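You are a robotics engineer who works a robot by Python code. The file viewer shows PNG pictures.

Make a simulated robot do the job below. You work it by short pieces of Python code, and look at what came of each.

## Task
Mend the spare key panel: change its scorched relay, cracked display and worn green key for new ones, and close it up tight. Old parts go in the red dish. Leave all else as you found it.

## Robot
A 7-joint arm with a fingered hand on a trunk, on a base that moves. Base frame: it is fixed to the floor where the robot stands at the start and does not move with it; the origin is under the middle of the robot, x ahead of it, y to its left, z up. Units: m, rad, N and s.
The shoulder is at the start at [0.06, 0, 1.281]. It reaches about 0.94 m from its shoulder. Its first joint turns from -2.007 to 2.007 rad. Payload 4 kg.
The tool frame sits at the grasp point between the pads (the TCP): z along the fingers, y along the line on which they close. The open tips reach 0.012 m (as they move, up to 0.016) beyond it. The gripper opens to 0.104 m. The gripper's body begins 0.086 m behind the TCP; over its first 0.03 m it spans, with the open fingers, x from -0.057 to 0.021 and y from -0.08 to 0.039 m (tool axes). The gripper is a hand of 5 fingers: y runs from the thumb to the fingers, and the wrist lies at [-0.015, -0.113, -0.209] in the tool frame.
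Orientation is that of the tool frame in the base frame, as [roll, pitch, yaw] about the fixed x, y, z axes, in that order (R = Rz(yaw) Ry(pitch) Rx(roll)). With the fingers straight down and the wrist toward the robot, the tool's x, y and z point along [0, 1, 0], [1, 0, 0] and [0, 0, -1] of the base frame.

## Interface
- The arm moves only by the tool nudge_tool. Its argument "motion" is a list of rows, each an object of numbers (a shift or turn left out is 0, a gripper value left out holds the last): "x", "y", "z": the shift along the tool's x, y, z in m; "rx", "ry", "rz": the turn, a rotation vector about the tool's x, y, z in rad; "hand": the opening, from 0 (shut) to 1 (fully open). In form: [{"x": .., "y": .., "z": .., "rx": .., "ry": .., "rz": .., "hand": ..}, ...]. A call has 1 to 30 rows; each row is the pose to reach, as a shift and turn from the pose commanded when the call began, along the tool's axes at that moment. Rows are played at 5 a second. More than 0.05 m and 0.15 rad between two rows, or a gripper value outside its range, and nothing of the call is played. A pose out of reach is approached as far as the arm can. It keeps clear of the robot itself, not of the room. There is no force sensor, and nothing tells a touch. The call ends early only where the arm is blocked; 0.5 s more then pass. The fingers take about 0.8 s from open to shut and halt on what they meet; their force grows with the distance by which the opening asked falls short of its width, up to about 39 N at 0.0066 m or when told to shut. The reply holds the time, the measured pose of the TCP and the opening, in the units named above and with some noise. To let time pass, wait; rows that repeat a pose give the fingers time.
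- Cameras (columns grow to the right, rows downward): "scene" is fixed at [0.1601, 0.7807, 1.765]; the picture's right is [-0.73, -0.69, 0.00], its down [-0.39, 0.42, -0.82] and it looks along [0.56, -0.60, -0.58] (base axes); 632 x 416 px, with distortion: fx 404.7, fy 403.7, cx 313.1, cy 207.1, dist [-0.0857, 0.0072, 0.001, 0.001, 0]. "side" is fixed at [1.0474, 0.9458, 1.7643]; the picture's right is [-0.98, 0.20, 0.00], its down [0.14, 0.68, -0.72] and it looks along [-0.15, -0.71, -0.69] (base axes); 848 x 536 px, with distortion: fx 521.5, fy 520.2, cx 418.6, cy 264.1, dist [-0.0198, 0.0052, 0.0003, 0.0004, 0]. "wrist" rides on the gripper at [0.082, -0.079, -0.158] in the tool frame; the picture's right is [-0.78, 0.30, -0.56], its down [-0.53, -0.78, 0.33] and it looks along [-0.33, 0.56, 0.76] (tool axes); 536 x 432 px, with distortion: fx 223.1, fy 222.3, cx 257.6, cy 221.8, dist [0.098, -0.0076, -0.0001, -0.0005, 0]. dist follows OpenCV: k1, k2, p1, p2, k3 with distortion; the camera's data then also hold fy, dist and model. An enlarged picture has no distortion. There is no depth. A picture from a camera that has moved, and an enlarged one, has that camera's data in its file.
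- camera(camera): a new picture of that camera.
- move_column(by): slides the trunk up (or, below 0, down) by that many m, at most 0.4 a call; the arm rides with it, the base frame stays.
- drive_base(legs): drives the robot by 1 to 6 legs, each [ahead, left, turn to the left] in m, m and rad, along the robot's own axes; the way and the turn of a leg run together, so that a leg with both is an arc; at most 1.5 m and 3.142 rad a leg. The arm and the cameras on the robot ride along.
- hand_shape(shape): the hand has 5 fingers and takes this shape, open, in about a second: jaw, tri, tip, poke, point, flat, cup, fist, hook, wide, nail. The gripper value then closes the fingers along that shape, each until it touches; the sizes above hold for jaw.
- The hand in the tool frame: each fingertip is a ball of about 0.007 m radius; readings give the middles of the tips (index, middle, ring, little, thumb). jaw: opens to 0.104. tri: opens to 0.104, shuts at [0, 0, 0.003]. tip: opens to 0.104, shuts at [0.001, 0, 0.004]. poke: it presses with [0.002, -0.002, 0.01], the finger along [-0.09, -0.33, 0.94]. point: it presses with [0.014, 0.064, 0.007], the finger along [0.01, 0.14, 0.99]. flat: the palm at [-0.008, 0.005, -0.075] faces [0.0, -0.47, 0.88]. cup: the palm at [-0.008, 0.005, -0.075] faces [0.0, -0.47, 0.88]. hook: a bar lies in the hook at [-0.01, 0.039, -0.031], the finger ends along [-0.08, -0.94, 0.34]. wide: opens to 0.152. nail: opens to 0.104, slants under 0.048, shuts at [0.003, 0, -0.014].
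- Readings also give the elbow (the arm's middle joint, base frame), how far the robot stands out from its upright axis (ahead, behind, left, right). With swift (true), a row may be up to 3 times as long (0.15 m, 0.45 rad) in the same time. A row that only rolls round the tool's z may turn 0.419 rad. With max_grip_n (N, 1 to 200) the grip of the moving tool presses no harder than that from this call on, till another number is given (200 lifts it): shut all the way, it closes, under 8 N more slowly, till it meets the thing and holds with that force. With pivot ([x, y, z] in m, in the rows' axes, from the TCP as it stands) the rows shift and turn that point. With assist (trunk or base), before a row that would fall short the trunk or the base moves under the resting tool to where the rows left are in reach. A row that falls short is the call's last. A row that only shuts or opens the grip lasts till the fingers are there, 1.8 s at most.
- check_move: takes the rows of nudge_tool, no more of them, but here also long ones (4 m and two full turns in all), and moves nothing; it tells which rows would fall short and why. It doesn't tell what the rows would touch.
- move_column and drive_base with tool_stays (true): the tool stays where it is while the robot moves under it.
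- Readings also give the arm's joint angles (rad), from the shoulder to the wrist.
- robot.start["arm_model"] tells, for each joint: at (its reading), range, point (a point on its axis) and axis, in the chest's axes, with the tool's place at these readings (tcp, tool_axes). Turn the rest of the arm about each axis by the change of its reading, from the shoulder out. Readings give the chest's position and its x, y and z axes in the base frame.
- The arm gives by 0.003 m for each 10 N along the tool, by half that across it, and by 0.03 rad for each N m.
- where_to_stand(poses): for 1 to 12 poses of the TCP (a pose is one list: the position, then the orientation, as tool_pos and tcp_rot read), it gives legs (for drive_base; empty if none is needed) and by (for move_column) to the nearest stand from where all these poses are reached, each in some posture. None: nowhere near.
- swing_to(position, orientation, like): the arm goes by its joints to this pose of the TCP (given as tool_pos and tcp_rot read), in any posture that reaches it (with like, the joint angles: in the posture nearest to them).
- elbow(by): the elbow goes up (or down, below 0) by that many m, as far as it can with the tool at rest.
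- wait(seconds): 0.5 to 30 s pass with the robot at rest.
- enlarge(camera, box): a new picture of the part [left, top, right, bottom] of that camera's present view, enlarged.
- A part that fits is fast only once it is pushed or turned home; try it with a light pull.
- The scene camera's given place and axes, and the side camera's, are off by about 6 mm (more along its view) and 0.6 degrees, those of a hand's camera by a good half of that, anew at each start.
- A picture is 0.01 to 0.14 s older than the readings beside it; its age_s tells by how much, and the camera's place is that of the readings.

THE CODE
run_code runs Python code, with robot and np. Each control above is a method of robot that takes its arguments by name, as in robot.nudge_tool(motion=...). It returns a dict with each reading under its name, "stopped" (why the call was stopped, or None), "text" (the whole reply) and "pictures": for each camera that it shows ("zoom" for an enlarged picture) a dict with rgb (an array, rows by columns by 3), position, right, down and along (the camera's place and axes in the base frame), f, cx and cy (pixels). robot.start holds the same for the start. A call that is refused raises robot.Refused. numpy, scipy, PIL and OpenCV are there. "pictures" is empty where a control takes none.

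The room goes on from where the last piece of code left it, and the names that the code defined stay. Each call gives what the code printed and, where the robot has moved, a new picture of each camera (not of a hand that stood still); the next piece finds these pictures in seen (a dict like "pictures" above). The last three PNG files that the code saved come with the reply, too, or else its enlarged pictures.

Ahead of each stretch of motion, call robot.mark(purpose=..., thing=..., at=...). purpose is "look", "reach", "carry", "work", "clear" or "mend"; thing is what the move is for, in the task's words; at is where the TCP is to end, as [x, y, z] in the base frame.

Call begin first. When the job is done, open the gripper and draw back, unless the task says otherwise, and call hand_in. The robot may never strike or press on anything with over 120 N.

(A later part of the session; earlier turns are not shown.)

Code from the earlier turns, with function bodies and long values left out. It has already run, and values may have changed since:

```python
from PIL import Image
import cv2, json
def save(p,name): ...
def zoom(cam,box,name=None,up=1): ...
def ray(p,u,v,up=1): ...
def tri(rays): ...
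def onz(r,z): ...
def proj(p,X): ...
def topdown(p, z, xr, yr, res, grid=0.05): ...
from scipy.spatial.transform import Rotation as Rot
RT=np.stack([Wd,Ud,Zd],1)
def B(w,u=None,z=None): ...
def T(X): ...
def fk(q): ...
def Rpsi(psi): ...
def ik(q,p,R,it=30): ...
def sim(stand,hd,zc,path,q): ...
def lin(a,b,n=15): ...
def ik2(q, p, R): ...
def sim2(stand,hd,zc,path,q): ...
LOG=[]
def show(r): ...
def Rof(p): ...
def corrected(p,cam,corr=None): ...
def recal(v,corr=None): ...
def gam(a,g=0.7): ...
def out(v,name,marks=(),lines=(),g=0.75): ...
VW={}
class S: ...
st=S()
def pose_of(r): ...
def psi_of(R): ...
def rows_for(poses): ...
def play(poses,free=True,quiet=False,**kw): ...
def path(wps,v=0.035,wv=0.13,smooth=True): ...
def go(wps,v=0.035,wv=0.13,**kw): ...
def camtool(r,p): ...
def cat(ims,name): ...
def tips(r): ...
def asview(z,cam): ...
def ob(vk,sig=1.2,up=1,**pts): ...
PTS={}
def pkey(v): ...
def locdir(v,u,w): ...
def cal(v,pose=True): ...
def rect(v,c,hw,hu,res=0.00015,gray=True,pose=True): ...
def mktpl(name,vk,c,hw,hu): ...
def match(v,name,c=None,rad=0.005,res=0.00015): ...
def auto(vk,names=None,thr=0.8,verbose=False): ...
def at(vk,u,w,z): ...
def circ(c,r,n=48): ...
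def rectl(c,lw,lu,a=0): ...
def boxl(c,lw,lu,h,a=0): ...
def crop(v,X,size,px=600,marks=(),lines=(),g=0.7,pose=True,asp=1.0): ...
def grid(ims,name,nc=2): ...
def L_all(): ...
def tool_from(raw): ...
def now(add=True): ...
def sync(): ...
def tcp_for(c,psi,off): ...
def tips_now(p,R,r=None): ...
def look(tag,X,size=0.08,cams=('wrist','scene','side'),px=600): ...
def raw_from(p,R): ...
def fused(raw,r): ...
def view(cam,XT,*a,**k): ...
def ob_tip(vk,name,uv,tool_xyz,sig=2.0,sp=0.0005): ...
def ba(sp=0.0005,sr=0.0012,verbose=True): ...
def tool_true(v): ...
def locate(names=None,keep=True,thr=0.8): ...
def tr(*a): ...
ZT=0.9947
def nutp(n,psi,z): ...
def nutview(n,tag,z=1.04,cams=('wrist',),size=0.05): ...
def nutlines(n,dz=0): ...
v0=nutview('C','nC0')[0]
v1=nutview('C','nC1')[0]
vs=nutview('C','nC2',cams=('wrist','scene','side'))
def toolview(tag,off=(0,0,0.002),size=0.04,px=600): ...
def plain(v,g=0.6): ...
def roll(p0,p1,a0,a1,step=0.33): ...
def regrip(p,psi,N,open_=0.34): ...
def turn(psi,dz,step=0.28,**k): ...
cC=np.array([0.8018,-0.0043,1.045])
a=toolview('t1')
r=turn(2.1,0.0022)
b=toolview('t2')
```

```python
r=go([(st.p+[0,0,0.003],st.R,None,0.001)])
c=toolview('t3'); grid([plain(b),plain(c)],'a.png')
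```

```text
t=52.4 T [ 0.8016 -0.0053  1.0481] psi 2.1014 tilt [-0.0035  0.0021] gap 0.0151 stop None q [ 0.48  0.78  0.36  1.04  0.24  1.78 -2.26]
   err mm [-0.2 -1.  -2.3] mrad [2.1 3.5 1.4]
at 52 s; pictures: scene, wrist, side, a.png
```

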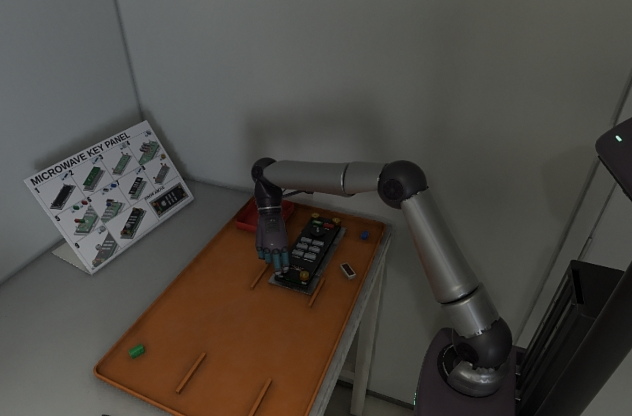

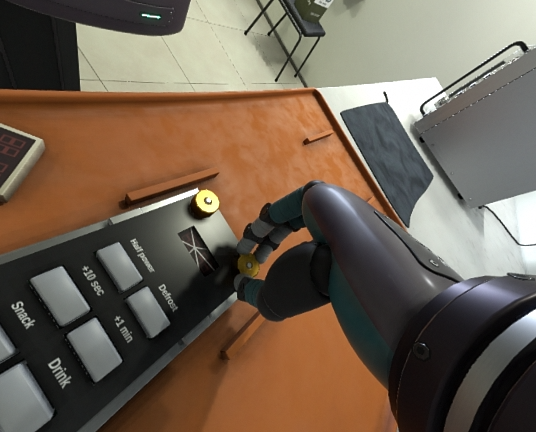

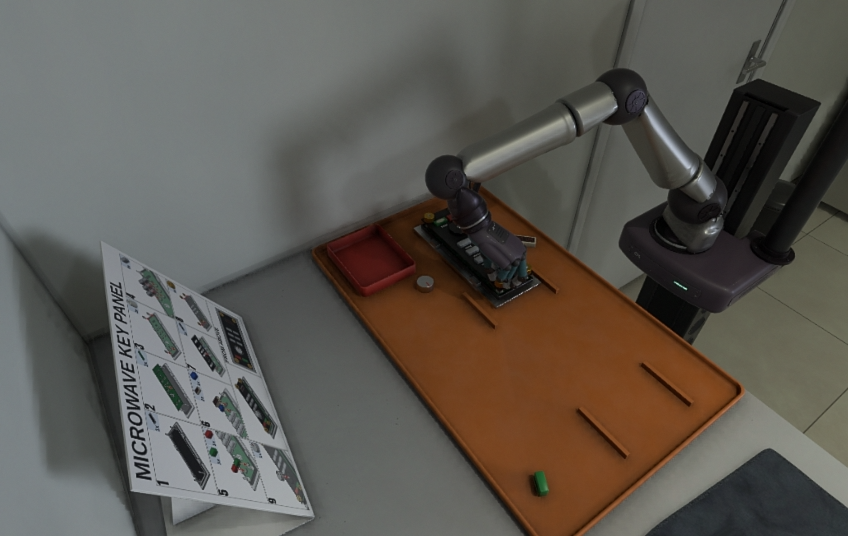

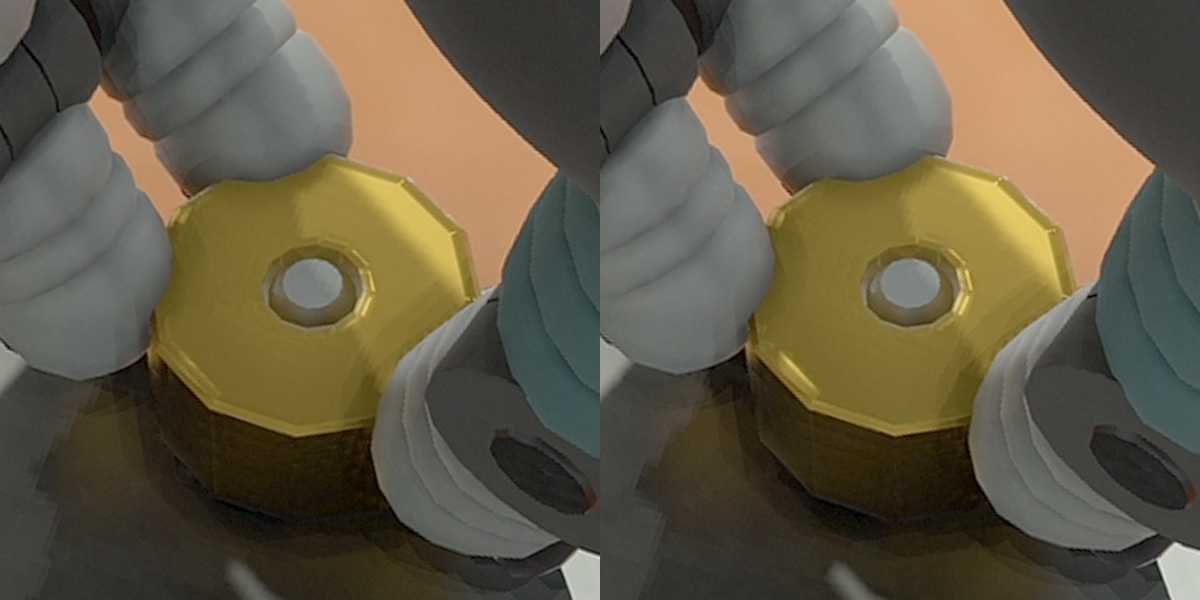

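```python
from scipy.ndimage import map_coordinates
from scipy.optimize import minimize
def grads(v,s=1.5):
    a=cv2.GaussianBlur(np.sqrt(v['rgb'].astype(np.float32)+4),(0,0),s)
    return cv2.Sobel(a,cv2.CV_32F,1,0,ksize=3),cv2.Sobel(a,cv2.CV_32F,0,1,ksize=3)
def escore(vc,G,segs,n=8,cap=3.0):
    """mean edge strength along 3D segments (table frame)"""
    S=np.asarray(segs); t=(np.arange(n)+0.5)/n
    P=S[:,None,0]*(1-t)[None,:,None]+S[:,None,1]*t[None,:,None]
    uv=proj(vc,P@RT.T); e=proj(vc,S@RT.T); d=e[:,1]-e[:,0]; d/=np.linalg.norm(d,axis=1)[:,None]+1e-9
    mx=uv[...,0].astype(np.float32); my=uv[...,1].astype(np.float32)
    gx=cv2.remap(G[0],mx,my,cv2.INTER_LINEAR); gy=cv2.remap(G[1],mx,my,cv2.INTER_LINEAR)
    g=np.linalg.norm((gx*(-d[:,1])[:,None,None]+gy*d[:,0][:,None,None]).mean(1),axis=-1)
    return np.tanh(g/cap).mean()
def nutsegs(c,ph,az,Rn=0.0116):
    a=ph+np.arange(13)*np.pi/6; m=(a[:-1]+a[1:])/2; rel=(m-az+np.pi)%(2*np.pi)-np.pi   # az: toward the camera
    ring=lambda r,dz:np.array(c)+np.stack([r*np.cos(a),r*np.sin(a),0*a+dz],1)
    sg=lambda r,dz,k:np.stack([ring(r,dz)[:-1],ring(r,dz)[1:]],1)[k]
    near=(rel>-1.25)&(rel<0.45); far=(rel>1.45)&(rel<2.95)
    return np.r_[sg(Rn,-0.0006,near),sg(Rn-0.0006,0,near),sg(Rn-0.0002,-0.0002,far),sg(Rn,-0.012,near)]
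def nutfit(v,xy,zr,free=False):
    vc=cal(v); G=grads(v); cp=T(vc['position']); az=np.arctan2(cp[1]-xy[1],cp[0]-xy[0]); best=[]
    for z in np.arange(zr[0],zr[1],0.0003):
        for ph in np.arange(0,np.pi/6,np.pi/48): best.append((escore(vc,G,nutsegs([*xy,z],ph,az)),z,ph))
    s,z,ph=max(best)
    f=lambda x:-escore(vc,G,nutsegs([xy[0]-np.sin(az)*x[2]*1e-3,xy[1]+np.cos(az)*x[2]*1e-3,z+x[0]*1e-3],ph+x[1]*0.1,az))
    o=minimize(f,np.zeros(3),method='Nelder-Mead',options=dict(initial_simplex=np.r_[np.zeros((1,3)),np.eye(3)*0.3],xatol=0.01)); x=o.x
    c=np.array([xy[0]-np.sin(az)*x[2]*1e-3,xy[1]+np.cos(az)*x[2]*1e-3,z+x[0]*1e-3]); ph=(ph+x[1]*0.1)%(np.pi/6)
    return c,ph,-o.fun,nutsegs(c,ph,az)
ims=[]
for v in (v0,v1,vs[0]):
    c,ph,s,sg=nutfit(v,PTS['C'][:2],(1.040,1.05)); print(c,np.degrees(ph).round(1),round(s,2)); ims.append(crop(v,c,0.035,400,lines=sg))
def nutcheck(n,tag='t'):
    locate(keep=False); v=toolview(tag); c,ph,s,sg=nutfit(v,PTS[n][:2],(1.040,1.054)); print('   nut top',c,'phase %.1f score %.2f'%(np.degrees(ph),s),'below TCP mm %.1f'%((st.loc[0][2]-c[2])*1000))
    return c,crop(v,c,0.035,400,lines=sg)
ims.append(nutcheck('C')[1])
r=regrip(cC+[0,0,0.0008],-2.25,15)
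r=turn(2.1,0.0027); ims.append(nutcheck('C')[1]); grid(ims,'a.png',5)
```

```text
[ 0.8016 -0.0044  1.0431] 0.3 0.99
[ 0.8017 -0.0044  1.0437] 1.4 0.97
[ 0.8015 -0.0042  1.0436] 27.8 0.88
   located [ 0.8007 -0.0054  1.0471] psi 2.1011 tilt [-0.0026  0.0016] vs cmd mm [-1.1 -1.1 -3.3] vs reading [-0.9 -0.1 -1. ] n 7 rms 0.1
   nut top [ 0.8016 -0.0043  1.045 ] phase 9.0 score 0.66 below TCP mm 2.1
t=58.6 T [ 0.8021 -0.0038  1.0459] psi -2.2468 tilt [-0.0024 -0.0014] gap 0.0135 stop None q [-0.51  0.8  -0.86  1.23 -0.01  1.62  1.99]
   err mm [0.3 0.5 0.1] mrad [-1.4  2.4  3.2]
t=62.8 T [ 0.8032 -0.0044  1.0479] psi 2.1034 tilt [ 0.0035 -0.0021] gap 0.0135 stop None q [ 0.47  0.78  0.35  1.04  0.24  1.78 -2.27]
   err mm [ 1.4 -0.1 -0.6] mrad [-2.1 -3.5  3.4]
   located [ 0.8015 -0.0045  1.0469] psi 2.1033 tilt [ 0.0025 -0.0024] vs cmd mm [-0.3 -0.2 -1.6] vs reading [-1.7 -0.1 -1. ] n 7 rms 0.1
   nut top [ 0.8016 -0.0043  1.0457] phase 17.3 score 0.68 below TCP mm 1.2
at 63 s; pictures: scene, wrist, side, a.png
```

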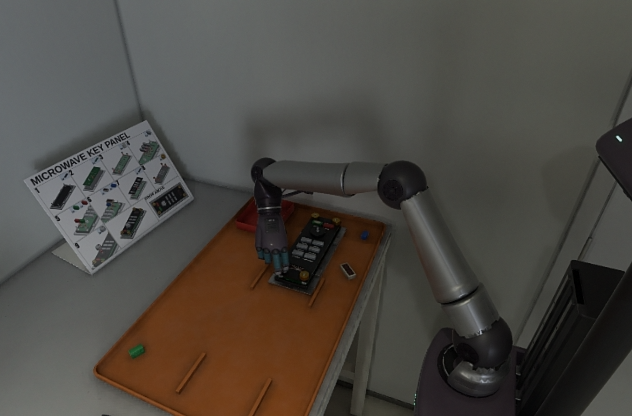

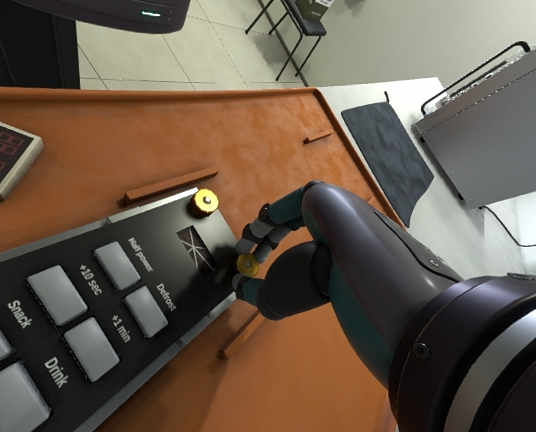

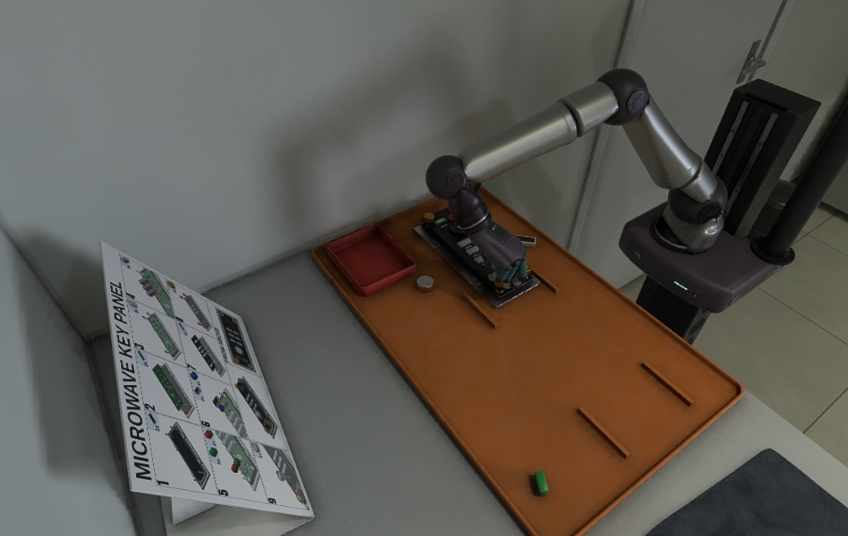

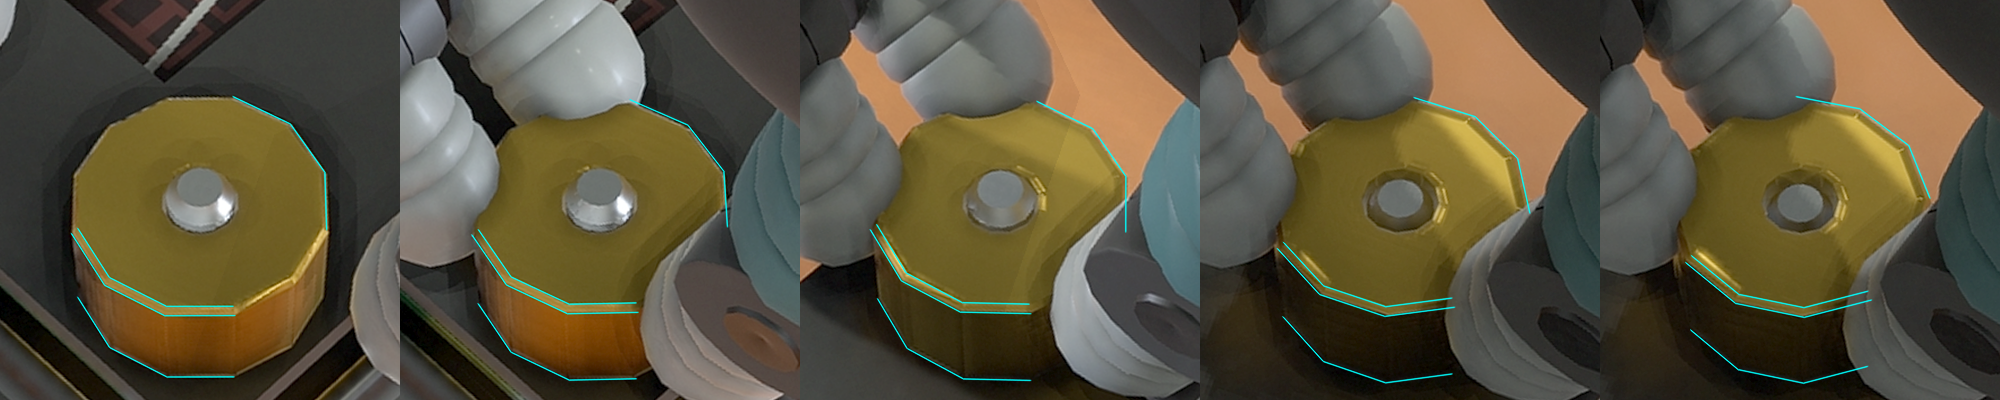

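```python
TURNS={'C':(3.14+3*4.35)/(2*np.pi)}
def unscrew(n,cxy,a0,a1,maxn,N=15,zg=0.0005):
    ims=[]
    for i in range(maxn):
        z=1.0431+0.001*TURNS[n]+zg
        regrip(np.array([cxy[0],cxy[1],z]),a0,N)
        turn(a1,0.002+0.001*(a1-a0)/(2*np.pi)); TURNS[n]+=(a1-a0)/(2*np.pi)
        c,im=nutcheck(n); ims.append(im); ex=c[2]-(1.0431+0.001*TURNS[n]); print('== turns %.2f excess mm %.2f'%(TURNS[n],ex*1000))
        if abs(ex)>0.0005 or st.last['stopped']: break
    grid(ims,'a.png',len(ims))
_play=play
def play(poses,quiet=False,**kw):
    r=_play(poses,quiet=True,**kw)
    if not quiet:
        p,R=pose_of(r); print('t=%.1f'%r['clock'],p,'psi %.3f'%psi_of(R),'gap',r['finger_gap'],'err mm',((p-st.p)*1000).round(1),'mrad',(T(Rot.from_matrix(R@st.R.T).as_rotvec())*1000).round(0),r['stopped'] or '')
    return r
unscrew('C',cC,-2.25,2.1,3)
```

```text
t=69.6 [ 0.8022 -0.0046  1.0479] psi -2.247 gap 0.0152 err mm [ 0.4 -0.3  1.7] mrad [-4.  2.  3.] 
t=73.7 [ 0.8005 -0.0036  1.05  ] psi 2.102 gap 0.0145 err mm [-1.3  0.7  1.1] mrad [0. 1. 2.] 
   located [ 0.8005 -0.0052  1.0478] psi 2.1017 tilt [-0.0001 -0.0001] vs cmd mm [-1.3 -0.9 -1.1] vs reading [-0.1 -1.5 -2.2] n 7 rms 0.1
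   nut top [ 0.8016 -0.0043  1.0463] phase 25.8 score 0.59 below TCP mm 1.5
== turns 3.27 excess mm -0.10
t=79.7 [ 0.8022 -0.0043  1.0472] psi -2.245 gap 0.0151 err mm [ 0.4 -0.   0.3] mrad [1. 0. 5.] 
t=83.8 [ 0.8026 -0.0053  1.05  ] psi 2.098 gap 0.013 err mm [ 0.8 -1.   0.4] mrad [-3.  3. -2.] 
   located [ 0.8005 -0.0053  1.0487] psi 2.0982 tilt [-0.0027 -0.0013] vs cmd mm [-1.3 -1.  -0.8] vs reading [-2.   0.  -1.3] n 7 rms 0.1
   nut top [ 0.8017 -0.0043  1.0471] phase 0.2 score 0.76 below TCP mm 1.7
== turns 3.96 excess mm 0.03
t=89.7 [ 0.8025 -0.0039  1.0484] psi -2.244 gap 0.0148 err mm [0.7 0.4 0.8] mrad [-3.  2.  6.] 
t=93.8 [ 0.802  -0.0051  1.0515] psi 2.098 gap 0.0139 err mm [ 0.2 -0.8  1.2] mrad [ 2. -4. -2.] 
   located [ 0.801  -0.0057  1.0511] psi 2.0968 tilt [0.0042 0.0014] vs cmd mm [-0.8 -1.4  0.8] vs reading [-1.  -0.6 -0.4] n 7 rms 0.1
   nut top [ 0.8019 -0.0044  1.0506] phase 10.3 score 0.66 below TCP mm 0.5
== turns 4.65 excess mm 2.85
at 94 s; pictures: scene, wrist, side, a.png
```

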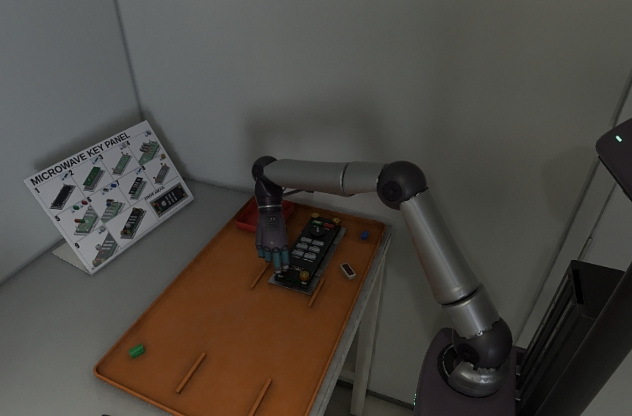

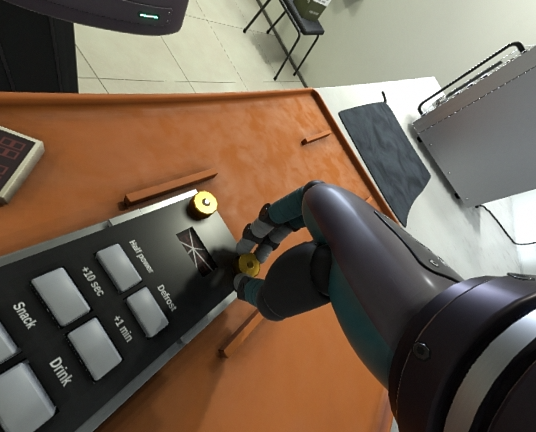

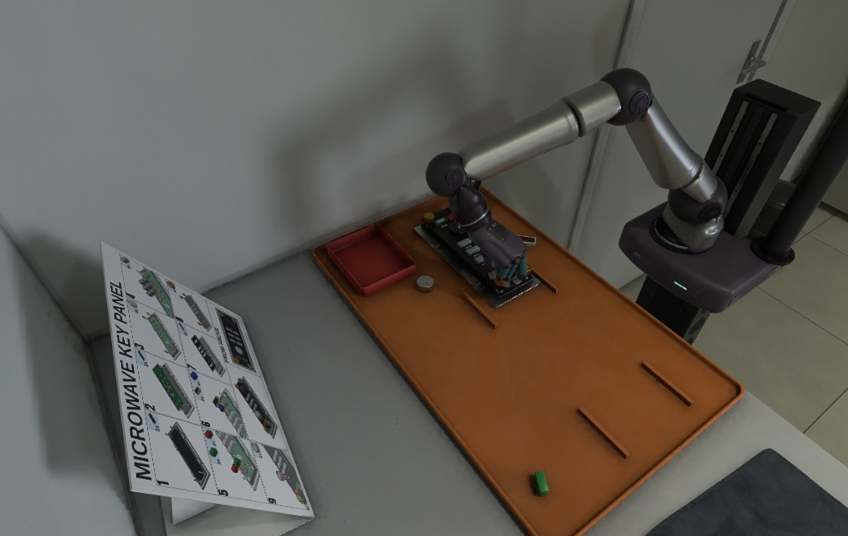

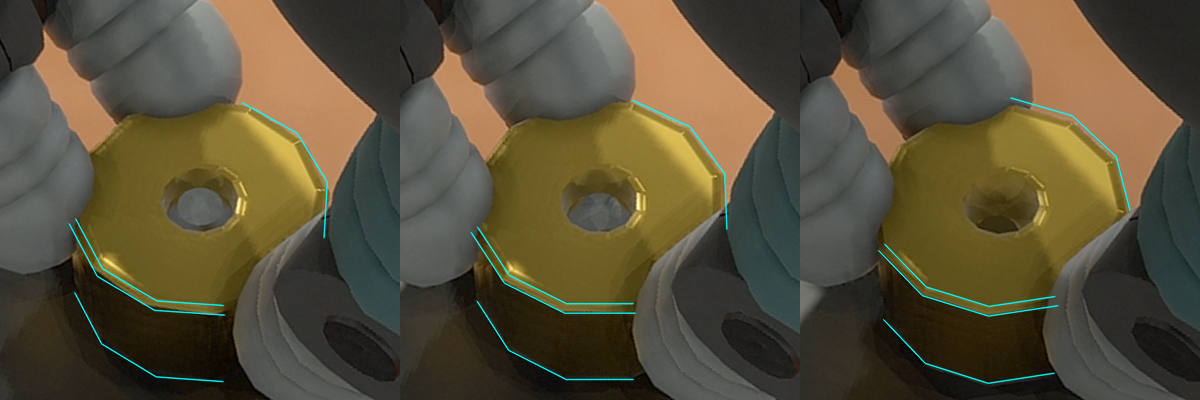

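```python
PARK={'C':np.array([0.80,0.09]),'D':np.array([0.735,0.09]),'A':np.array([0.905,-0.045]),'B':np.array([0.665,-0.185])}
robot.mark(purpose='carry',thing='thumb nut',at=B(*PARK['C'],1.0075).tolist())
r=go([(st.p+[0,0,0.009],st.R,None,0.003),(st.p+[0,0,0.019],st.R,None,0.006)])
p,R=locate(keep=True); v=toolview('t1',size=0.05)
vs=look('t2',p-[0,0,0.008],0.06,cams=('scene','side'))
c,ph,s,sg=nutfit(v,p[:2],(p[2]-0.005,p[2]+0.003)); print('in hand',R.T@B(c-p),s)
grid([crop(v,c,0.045,500,lines=sg)]+[crop(w,p-[0,0,0.008],0.06,500,lines=[circ(c,0.0116),circ(c-[0,0,0.012],0.0116)]) for w in vs],'a.png',3)
```

```text
t=96.0 [ 0.8021 -0.0051  1.0697] psi 2.105 gap 0.0139 err mm [ 0.3 -0.8  0.4] mrad [-1. -2.  5.] 
   located [ 0.8007 -0.0057  1.069 ] psi 2.1049 tilt [0.0024 0.0001] vs cmd mm [-1.1 -1.4 -0.3] vs reading [-1.4 -0.5 -0.7] n 7 rms 0.1
in hand [-0.0003 -0.0003 -0.0013] 0.7250580136101732
at 96 s; pictures: scene, wrist, side, a.png
```

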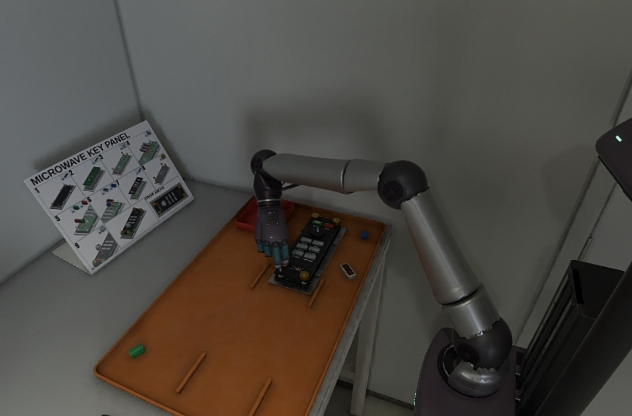

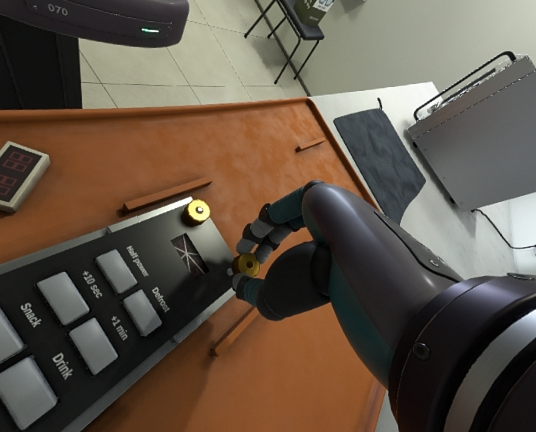

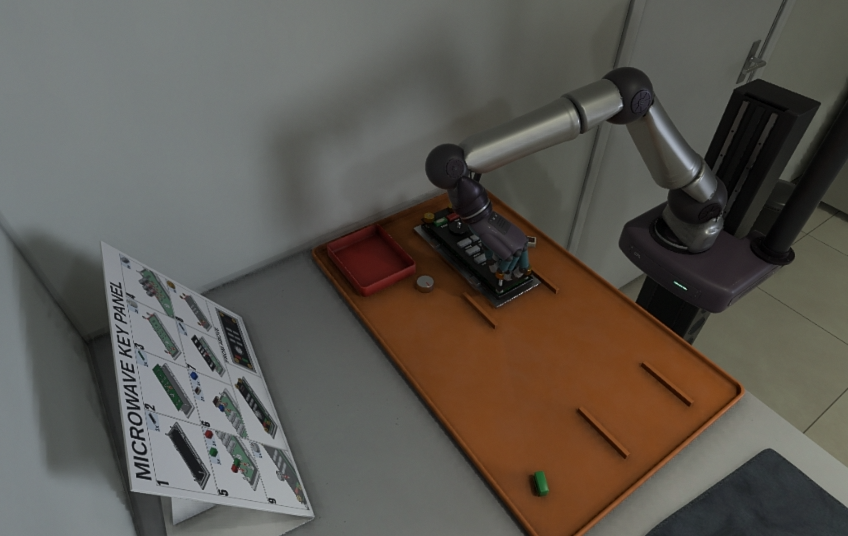

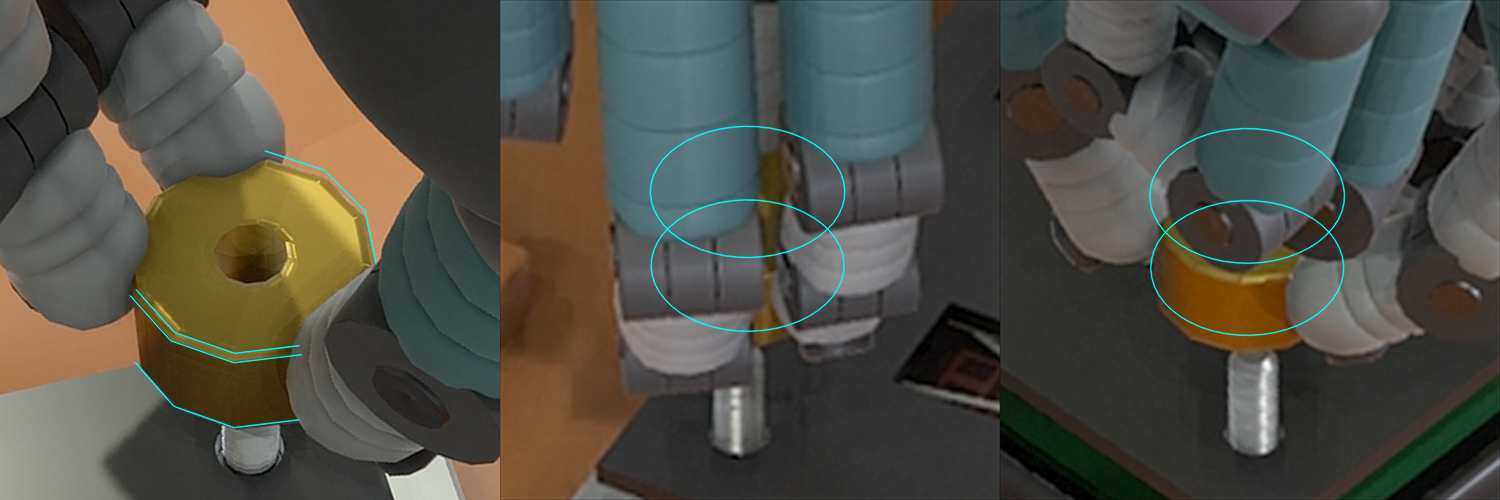

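```python
def park(n,psi,via,below=0.0129):
    P=np.array([*PARK[n],ZT+below])
    r=go(via+[(P+[0,0,0.02],psi),(P+[0,0,0.005],psi,None,0.01),(P,psi,None,0.003)],wv=0.145)
    robot.mark(purpose='clear',thing='thumb nut',at=B(P+[0,0,0.03]).tolist())
    play([(st.p,st.R,0.36)],quiet=True); st.psi=psi
park('C',0.0,[((0.80,0.045,1.068),1.2),((0.80,0.085,1.045),0.3)])
cD=np.array([PTS['D'][0]+0.0002,PTS['D'][1],1.0445])
robot.mark(purpose='reach',thing='thumb nut',at=B(cD).tolist())
wps=[(st.p+[0,0,0.02],0.0,None,0.012),((0.785,0.075,1.062),-0.6),((0.745,0.01,1.072),-1.9),(cD+[0,0,0.018],-2.35,0.34)]
print(robot.check_move(motion=rows_for(path(wps,wv=0.145)))['text'][:200])
r=go(wps,wv=0.145); st.psi=-2.35; print([l for l in r['text'].split('\n') if 'allow' in l])
locate(); c,im=nutcheck('D') if False else (None,None)
v=view('wrist',[*PTS['D'][:2],1.04],0.05,500); c,ph,s,sg=nutfit(v,PTS['D'][:2],(1.04,1.046)); print(c,np.degrees(ph),s)
print(robot.check_move(motion=rows_for([(cD,Rpsi(a),None) for a in np.linspace(-2.35,2.35,12)]))['text'][:300])
w=view('side',[*PARK['C'],1.0],0.06,300)
grid([crop(v,c,0.045,400,lines=sg),crop(w,[*PARK['C'],1.0],0.06,400,lines=[circ([*PARK['C'],ZT+0.012],0.0116)])],'a.png')
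```

```text
t=100.5 [0.8002 0.0913 1.0084] psi 0.006 gap 0.0142 err mm [0.2 1.3 0.8] mrad [-2. -1.  6.] 
every row is in reach
fingertips at the last pose, as now bent (base frame): [[0.683, 0.242, 1.059], [0.667, 0.249, 1.059], [0.664, 0.284, 1.119], [0.654, 0.291, 1.125], [0.695, 0.294, 1.06]]
t=107.3 [ 0.7358 -0.003   1.0632] psi -2.348 gap 0.0367 err mm [0.1 1.5 0.7] mrad [3. 4. 2.] 
["joints allow a turn about the tool's z of: [1.047, -1.92]"]
   located [ 0.736  -0.0041  1.0618] psi -2.3476 tilt [-0.0033  0.0027] vs cmd mm [ 0.2  0.4 -0.7] vs reading [ 0.1 -1.1 -1.4] n 9 rms 0.1
[ 0.7356 -0.0045  1.0428] 2.63877220047596 0.8377061535677052
would fall short: row 9, 10, 11, 12 (row 9: joint 6, 7 at its end (1 is at the shoulder); short by 0.001 m and 1.588 rad; another posture of the arm reaches the last pose; with assist the robot looks for a place from which the rows are in reach)
fingertips at the last pose, as now bent (base frame):
at 107 s; pictures: scene, wrist, side, a.png
```

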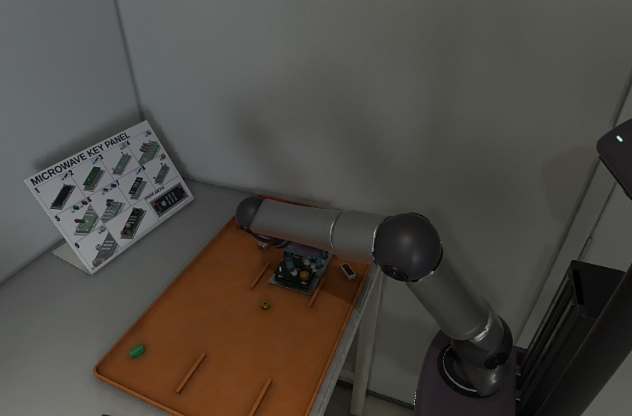

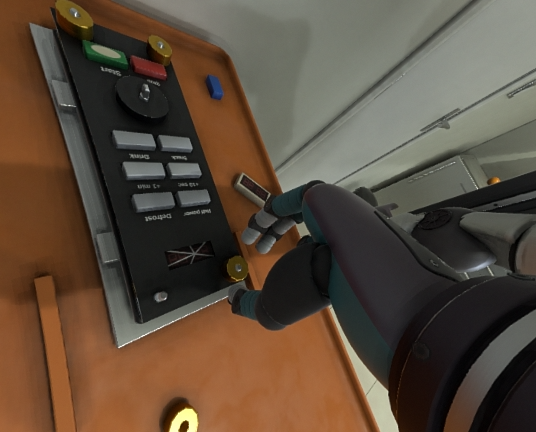

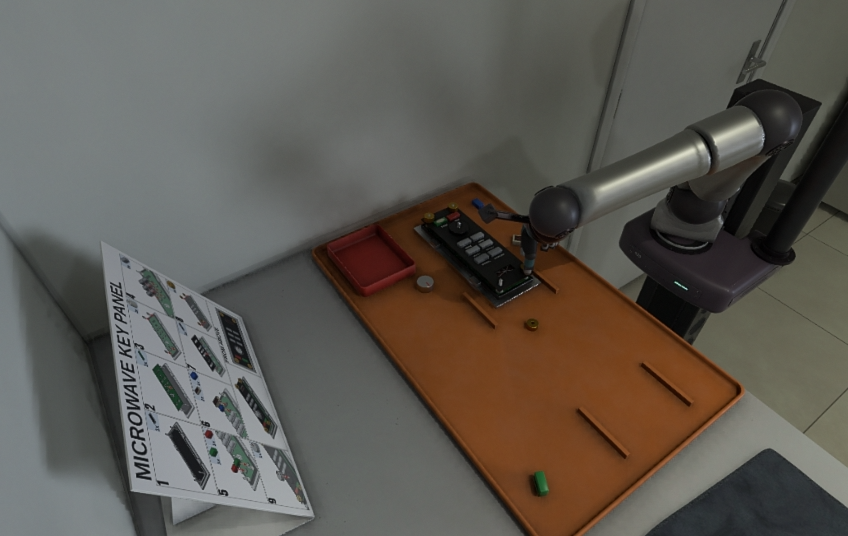

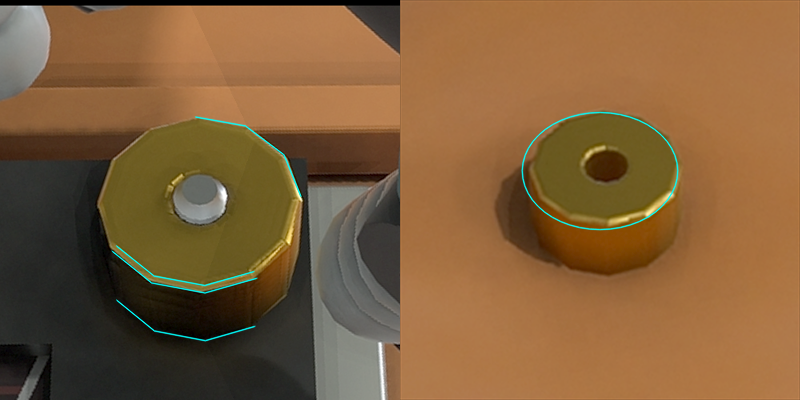

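```python
r=st.last; q=np.array(r['joint angles']); print(q,T(np.array(r['elbow'])),T(np.array(r['chest position'])))
ch=T(np.array(r['chest position'])); hd=np.arctan2(r['chest axes'][0][1],r['chest axes'][0][0])
def trial(P,q,dz,a0,a1,up=False,cyc=2):
    Rc=Rot.from_euler('z',hd).as_matrix(); c=B(ch+[0,0,dz]); q=q.copy()
    if up:
        for _ in range(40): q,e=ik2(q,Rc.T@(B(P)-c),Rc.T@Rpsi(a0))
    for k in range(cyc):
        o=sim(ch[:2],hd,ch[2]+dz,[(P,a) for a in np.linspace(a0,a1,48)],q); q=o[-1][0]
        Q=np.array([x[0] for x in o]); print('  dz',dz,'up',up,'err %.3f'%max(x[1] for x in o),'min j6 %.2f'%Q[:,5].min(),'j3',Q[[0,-1],2].round(2),'j7',Q[[0,-1],6].round(2),'maxrate',(np.abs(np.diff(Q,axis=0)).max(0)*47/abs(a1-a0)).round(1))
        a0,a1=a1,a0
for dz in (0,-0.06):
    for up in (False,True): trial(cD,q,dz,-2.35,2.35,up)
```

```text
[-0.593  0.623 -0.859  1.445 -0.086  1.614  2.112] [0.4826 0.1892 1.3689] [0.2539 0.0734 1.0847]
  dz 0 up False err 0.000 min j6 0.38 j3 [-0.85 -0.27] j7 [ 2.13 -2.74] maxrate [0.7 0.4 0.3 0.4 2.2 0.8 3.1]
  dz 0 up False err 0.000 min j6 0.38 j3 [-0.27 -0.87] j7 [-2.74  2.12] maxrate [0.7 0.4 0.3 0.4 2.2 0.8 3.1]
  dz 0 up True err 0.000 min j6 0.38 j3 [-0.    0.42] j7 [ 2.45 -2.49] maxrate [0.5 0.3 0.2 0.4 2.1 0.8 3.1]
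  dz 0 up True err 0.000 min j6 0.38 j3 [ 0.42 -0.01] j7 [-2.49  2.45] maxrate [0.5 0.3 0.2 0.4 2.1 0.8 3.1]
  dz -0.06 up False err 0.006 min j6 0.57 j3 [-0.88 -0.54] j7 [ 2.08 -2.78] maxrate [0.7 0.5 1.  0.4 1.7 1.  2.5]
  dz -0.06 up False err 0.003 min j6 0.57 j3 [-0.51 -0.66] j7 [-2.77  2.17] maxrate [0.4 0.4 0.4 0.4 1.6 0.9 2.4]
  dz -0.06 up True err 0.000 min j6 0.57 j3 [-0.    0.05] j7 [ 2.38 -2.58] maxrate [0.2 0.3 0.3 0.4 1.5 0.7 2.3]
  dz -0.06 up True err 0.000 min j6 0.57 j3 [ 0.05 -0.01] j7 [-2.58  2.38] maxrate [0.2 0.3 0.3 0.4 1.5 0.7 2.3]
at 107 s; pictures: none, as the robot has not moved
```

```python
for a1,n in [(2.35,30),(1.5,30),(0.5,30),(0.0,20),(-0.5,15)]:
    t=robot.check_move(motion=rows_for([(cD,Rpsi(a),None) for a in np.linspace(-2.35,a1,n)]))['text']; print(a1,t.split('\n')[0][:260])
t=robot.check_move(motion=rows_for([(cD,Rpsi(a),None) for a in np.linspace(-2.35,2.35,30)])); print(t)
print([ (l['clock'],l['joint angles']) for l in LOG[-12:]])
```

```text
2.35 would fall short: row 21, 22, 23, 24, 25, 26, 27, 28, 29, 30 (row 21: joint 6, 7 at its end (1 is at the shoulder); short by 0.001 m and 1.763 rad; another posture of the arm reaches the last pose; with assist the robot looks for a place from which the rows ar
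1.5 would fall short: row 25, 26, 27, 28, 29, 30 (row 25: joint 6, 7 at its end (1 is at the shoulder); short by 0.003 m and 1.815 rad; another posture of the arm reaches the last pose; with assist the robot looks for a place from which the rows are in reach)
0.5 every row is in reach
0.0 every row is in reach
-0.5 every row is in reach
{'stopped': None, 'text': 'would fall short: row 21, 22, 23, 24, 25, 26, 27, 28, 29, 30 (row 21: joint 6, 7 at its end (1 is at the shoulder); short by 0.001 m and 1.763 rad; another posture of the arm reaches the last pose; with assist the robot looks for a place from which the rows are in reach)\nfingertips at the last pose, as now bent (base frame): [[0.658, 0.271, 1.041], [0.666, 0.287, 1.041], [0.701, 0.289, 1.1], [0.707, 0.299, 1.106], [0.709, 0.259, 1.042]]', 'would fall short': 'row 21, 22, 23, 24, 25, 26, 27, 28, 29, 30 (row 21: joint 6, 7 at its end (1 is at the shoulder); short by 0.001 m and 1.763 rad; another posture of the arm reaches the last pose; with assist the robot looks for a place from which the rows are in reach)', 'fingertips at the last pose, as now bent (base frame)': [[0.658, 0.271, 1.041], [0.666, 0.287, 1.041], [0.701, 0.289, 1.1], [0.707, 0.299, 1.106], [0.709, 0.259, 1.042]], 'pictures': {}}
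[(58.6, [-0.51, 0.803, -0.859, 1.225, -0.007, 1.621, 1.991]), (62.8, [0.469, 0.784, 0.351, 1.04, 0.239, 1.775, -2.269]), (69.6, [-0.511, 0.803, -0.86, 1.223, -0.007, 1.623, 1.991]), (73.7, [0.466, 0.777, 0.337, 1.045, 0.251, 1.778, -2.274]), (79.7, [-0.511, 0.801, -0.862, 1.222, -0.005, 1.621, 1.988]), (83.8, [0.459, 0.777, 0.325, 1.042, 0.258, 1.782, -2.272]), (89.7, [-0.511, 0.801, -0.862, 1.22, -0.007, 1.623, 1.988]), (93.8, [0.449, 0.77, 0.298, 1.04, 0.276, 1.784, -2.285]), (96.0, [0.445, 0.761, 0.304, 1.004, 0.278, 1.831, -2.269]), (100.5, [-0.134, 0.258, -0.145, 1.941, 0.124, 0.302, -0.106]), (102.1, [-0.134, 0.26, -0.145, 1.941, 0.124, 0.298, -0.105]), (107.3, [-0.593, 0.623, -0.859, 1.445, -0.086, 1.614, 2.112])]
at 107 s; pictures: scene, wrist, side
```

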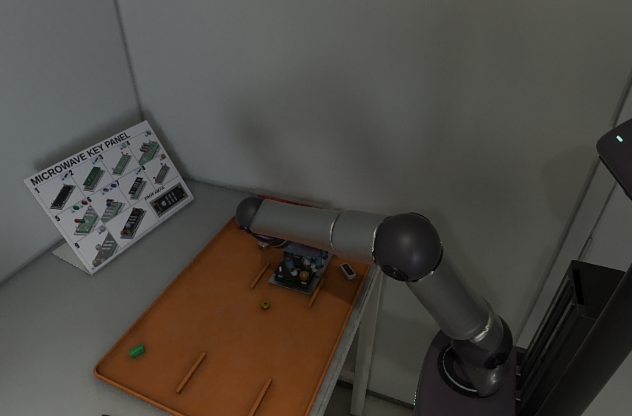

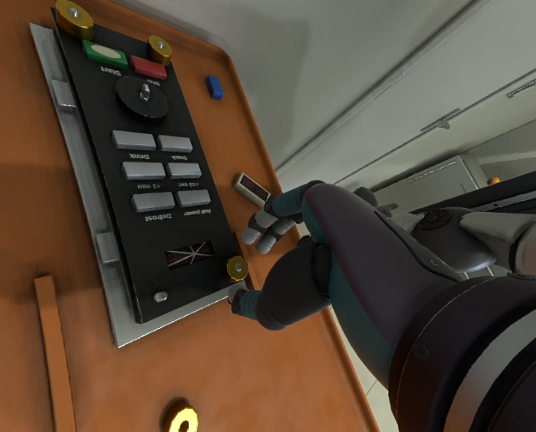

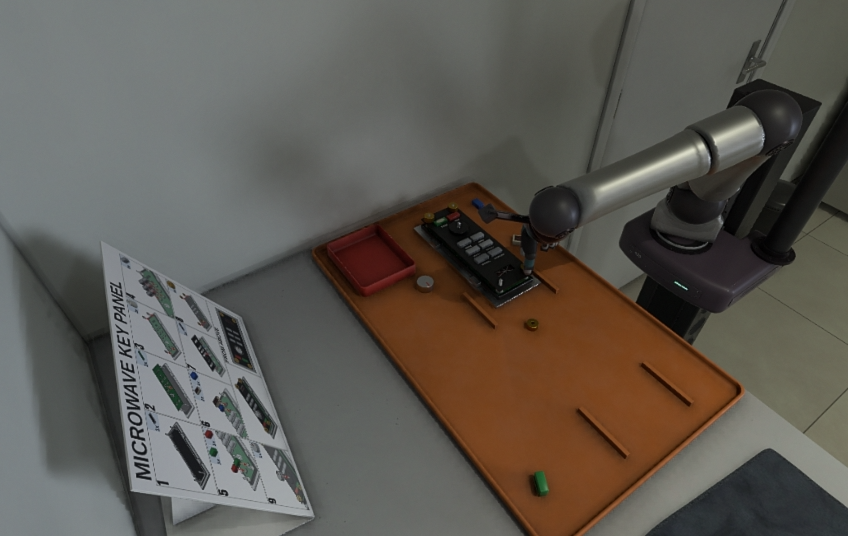

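```python
def unwrap(rows):
    prev=np.zeros(3); o=[]
    for r_ in rows:
        v=np.array([r_['rx'],r_['ry'],r_['rz']]); n=np.linalg.norm(v)
        if n>1e-6:
            alt=v*(1-2*np.pi/n)
            if np.linalg.norm(alt-prev)<np.linalg.norm(v-prev): v=alt
        prev=v; o.append({**r_,'rx':float(v[0]),'ry':float(v[1]),'rz':float(v[2])})
    return o
def chk(P): return robot.check_move(motion=unwrap(rows_for(P)))['text'].split('\n')[0][:260]
for a1,n in [(2.5,30),(2.35,30),(2.35,14)]: print(a1,chk([(cD,Rpsi(a),None) for a in np.linspace(-2.35,a1,n)]))
print(chk([(cD,Rpsi(a),None) for a in np.r_[np.linspace(-2.35,2.35,15),np.linspace(2.35,-2.35,15)]]))
```

```text
2.5 every row is in reach
2.35 every row is in reach
2.35 every row is in reach
every row is in reach
at 107 s; pictures: scene, wrist, side
```

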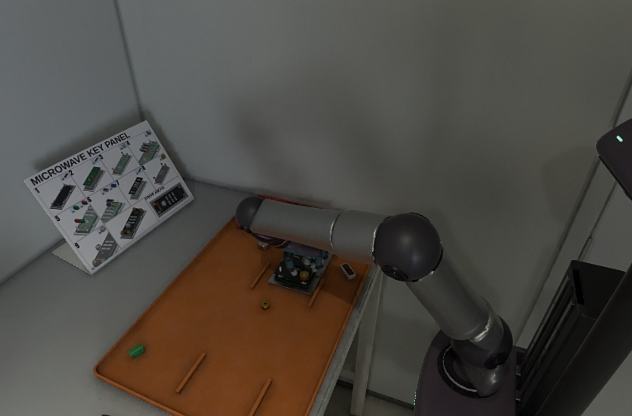

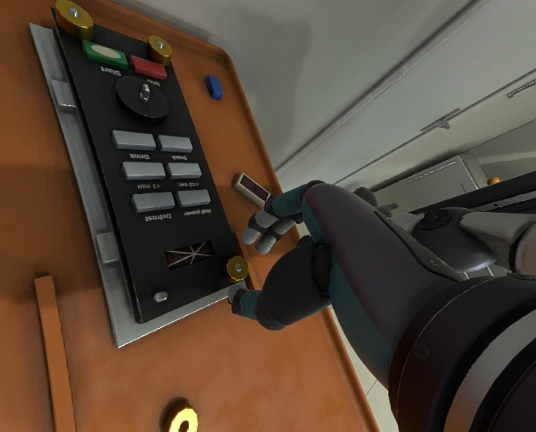

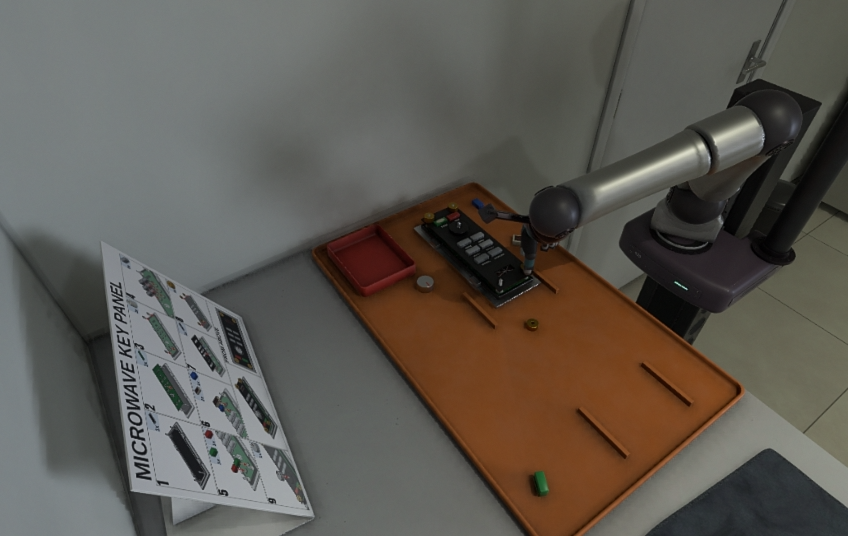

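```python
def roll(p0,p1,a0,a1,step=0.33):
    sg=np.sign(a1-a0); L=abs(a1-a0); s0=np.arctan2(p1[1]-0.073,p1[0]-0.314); near=np.hypot(p1[1]-0.073,p1[0]-0.314)<0.52
    g=np.linspace(0,L,400); rate=step*np.clip((0.4 if near else 0.7)+0.6*np.abs(a0+sg*g-s0),0,1)
    rate=np.minimum(rate,0.10+1.0*np.minimum(g,L-g)*0.55)
    t=np.r_[0,np.cumsum(np.diff(g)/rate[1:])]; n=int(np.ceil(t[-1])); ang=np.interp(np.arange(1,n+1)/n*t[-1],t,g)
    d=np.diff(np.r_[0,ang]); small=d<0.148; w=np.cumsum(small)/max(1,small.sum())
    return [(p0+(p1-p0)*w_,Rpsi(a0+sg*a),None) for a,w_ in zip(ang,w)]
def regrip(p,psi,N,open_=0.34):
    P=[(st.p,st.R,open_)]+roll(st.p,np.array(p),st.psi,psi,0.40); P+=[(P[-1][0],P[-1][1],0.0)]
    r=play(P,max_grip_n=N,quiet=True); st.psi=psi; return r
def turn(psi,dz,step=0.3,**k):
    r=play(roll(st.p,st.p+[0,0,dz],st.psi,psi,step),**k); st.psi=psi; return r
def stroke_out(n,a1,pull=0.0,check=True):
    da=a1-st.psi; turn(a1,pull+0.001*da/(2*np.pi)); TURNS[n]+=da/(2*np.pi)
    if not check: return 0,None
    c,im=nutcheck(n); ex=c[2]-(1.0431+0.001*TURNS[n]); print('== turns %.2f excess mm %.2f'%(TURNS[n],ex*1000)); return ex,im
print(len(roll(cD,cD,-2.35,2.35,0.3)),len(roll(cD,cD,2.35,-2.35,0.4)))
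TURNS['D']=0
r=go([(cD+[0,0,0.005],-2.35,None,0.012),(cD,-2.35,None,0.005)],quiet=True)
robot.mark(purpose='work',thing='thumb nut',at=B(cD).tolist())
r=play([(st.p,st.R,0.0)],max_grip_n=20)
ex,im=stroke_out('D',2.35); ims=[im]
if abs(ex)<0.0004:
    regrip(cD+[0,0,0.0004],-2.35,15); ex,im=stroke_out('D',2.35); ims.append(im)
grid(ims,'a.png',3)
```

```text
21 17
t=109.8 [ 0.7361 -0.0055  1.0451] psi -2.348 gap 0.0149 err mm [ 0.4 -1.   0.6] mrad [3. 4. 2.] 
t=114.6 [ 0.7363 -0.0054  1.0455] psi 2.350 gap 0.0141 err mm [ 0.5 -0.9  0.3] mrad [ 2. -5.  0.] 
   located [ 0.7352 -0.0054  1.0448] psi 2.3521 tilt [0.0041 0.0027] vs cmd mm [-0.6 -0.9 -0.4] vs reading [-1.1 -0.  -0.7] n 6 rms 0.2
   nut top [ 0.7356 -0.0045  1.0438] phase 29.2 score 0.66 below TCP mm 1.0
== turns 0.75 excess mm -0.09
t=125.9 [ 0.7362 -0.0039  1.0474] psi 2.356 gap 0.0135 err mm [0.5 0.6 1.8] mrad [-0. -6.  6.] 
   located [ 0.7351 -0.0047  1.046 ] psi 2.3543 tilt [0.0059 0.0001] vs cmd mm [-0.7 -0.2  0.4] vs reading [-1.1 -0.7 -1.4] n 6 rms 0.4
   nut top [ 0.736  -0.0045  1.0445] phase 23.8 score 0.64 below TCP mm 1.5
== turns 1.50 excess mm -0.05
at 126 s; pictures: scene, wrist, side, a.png
```

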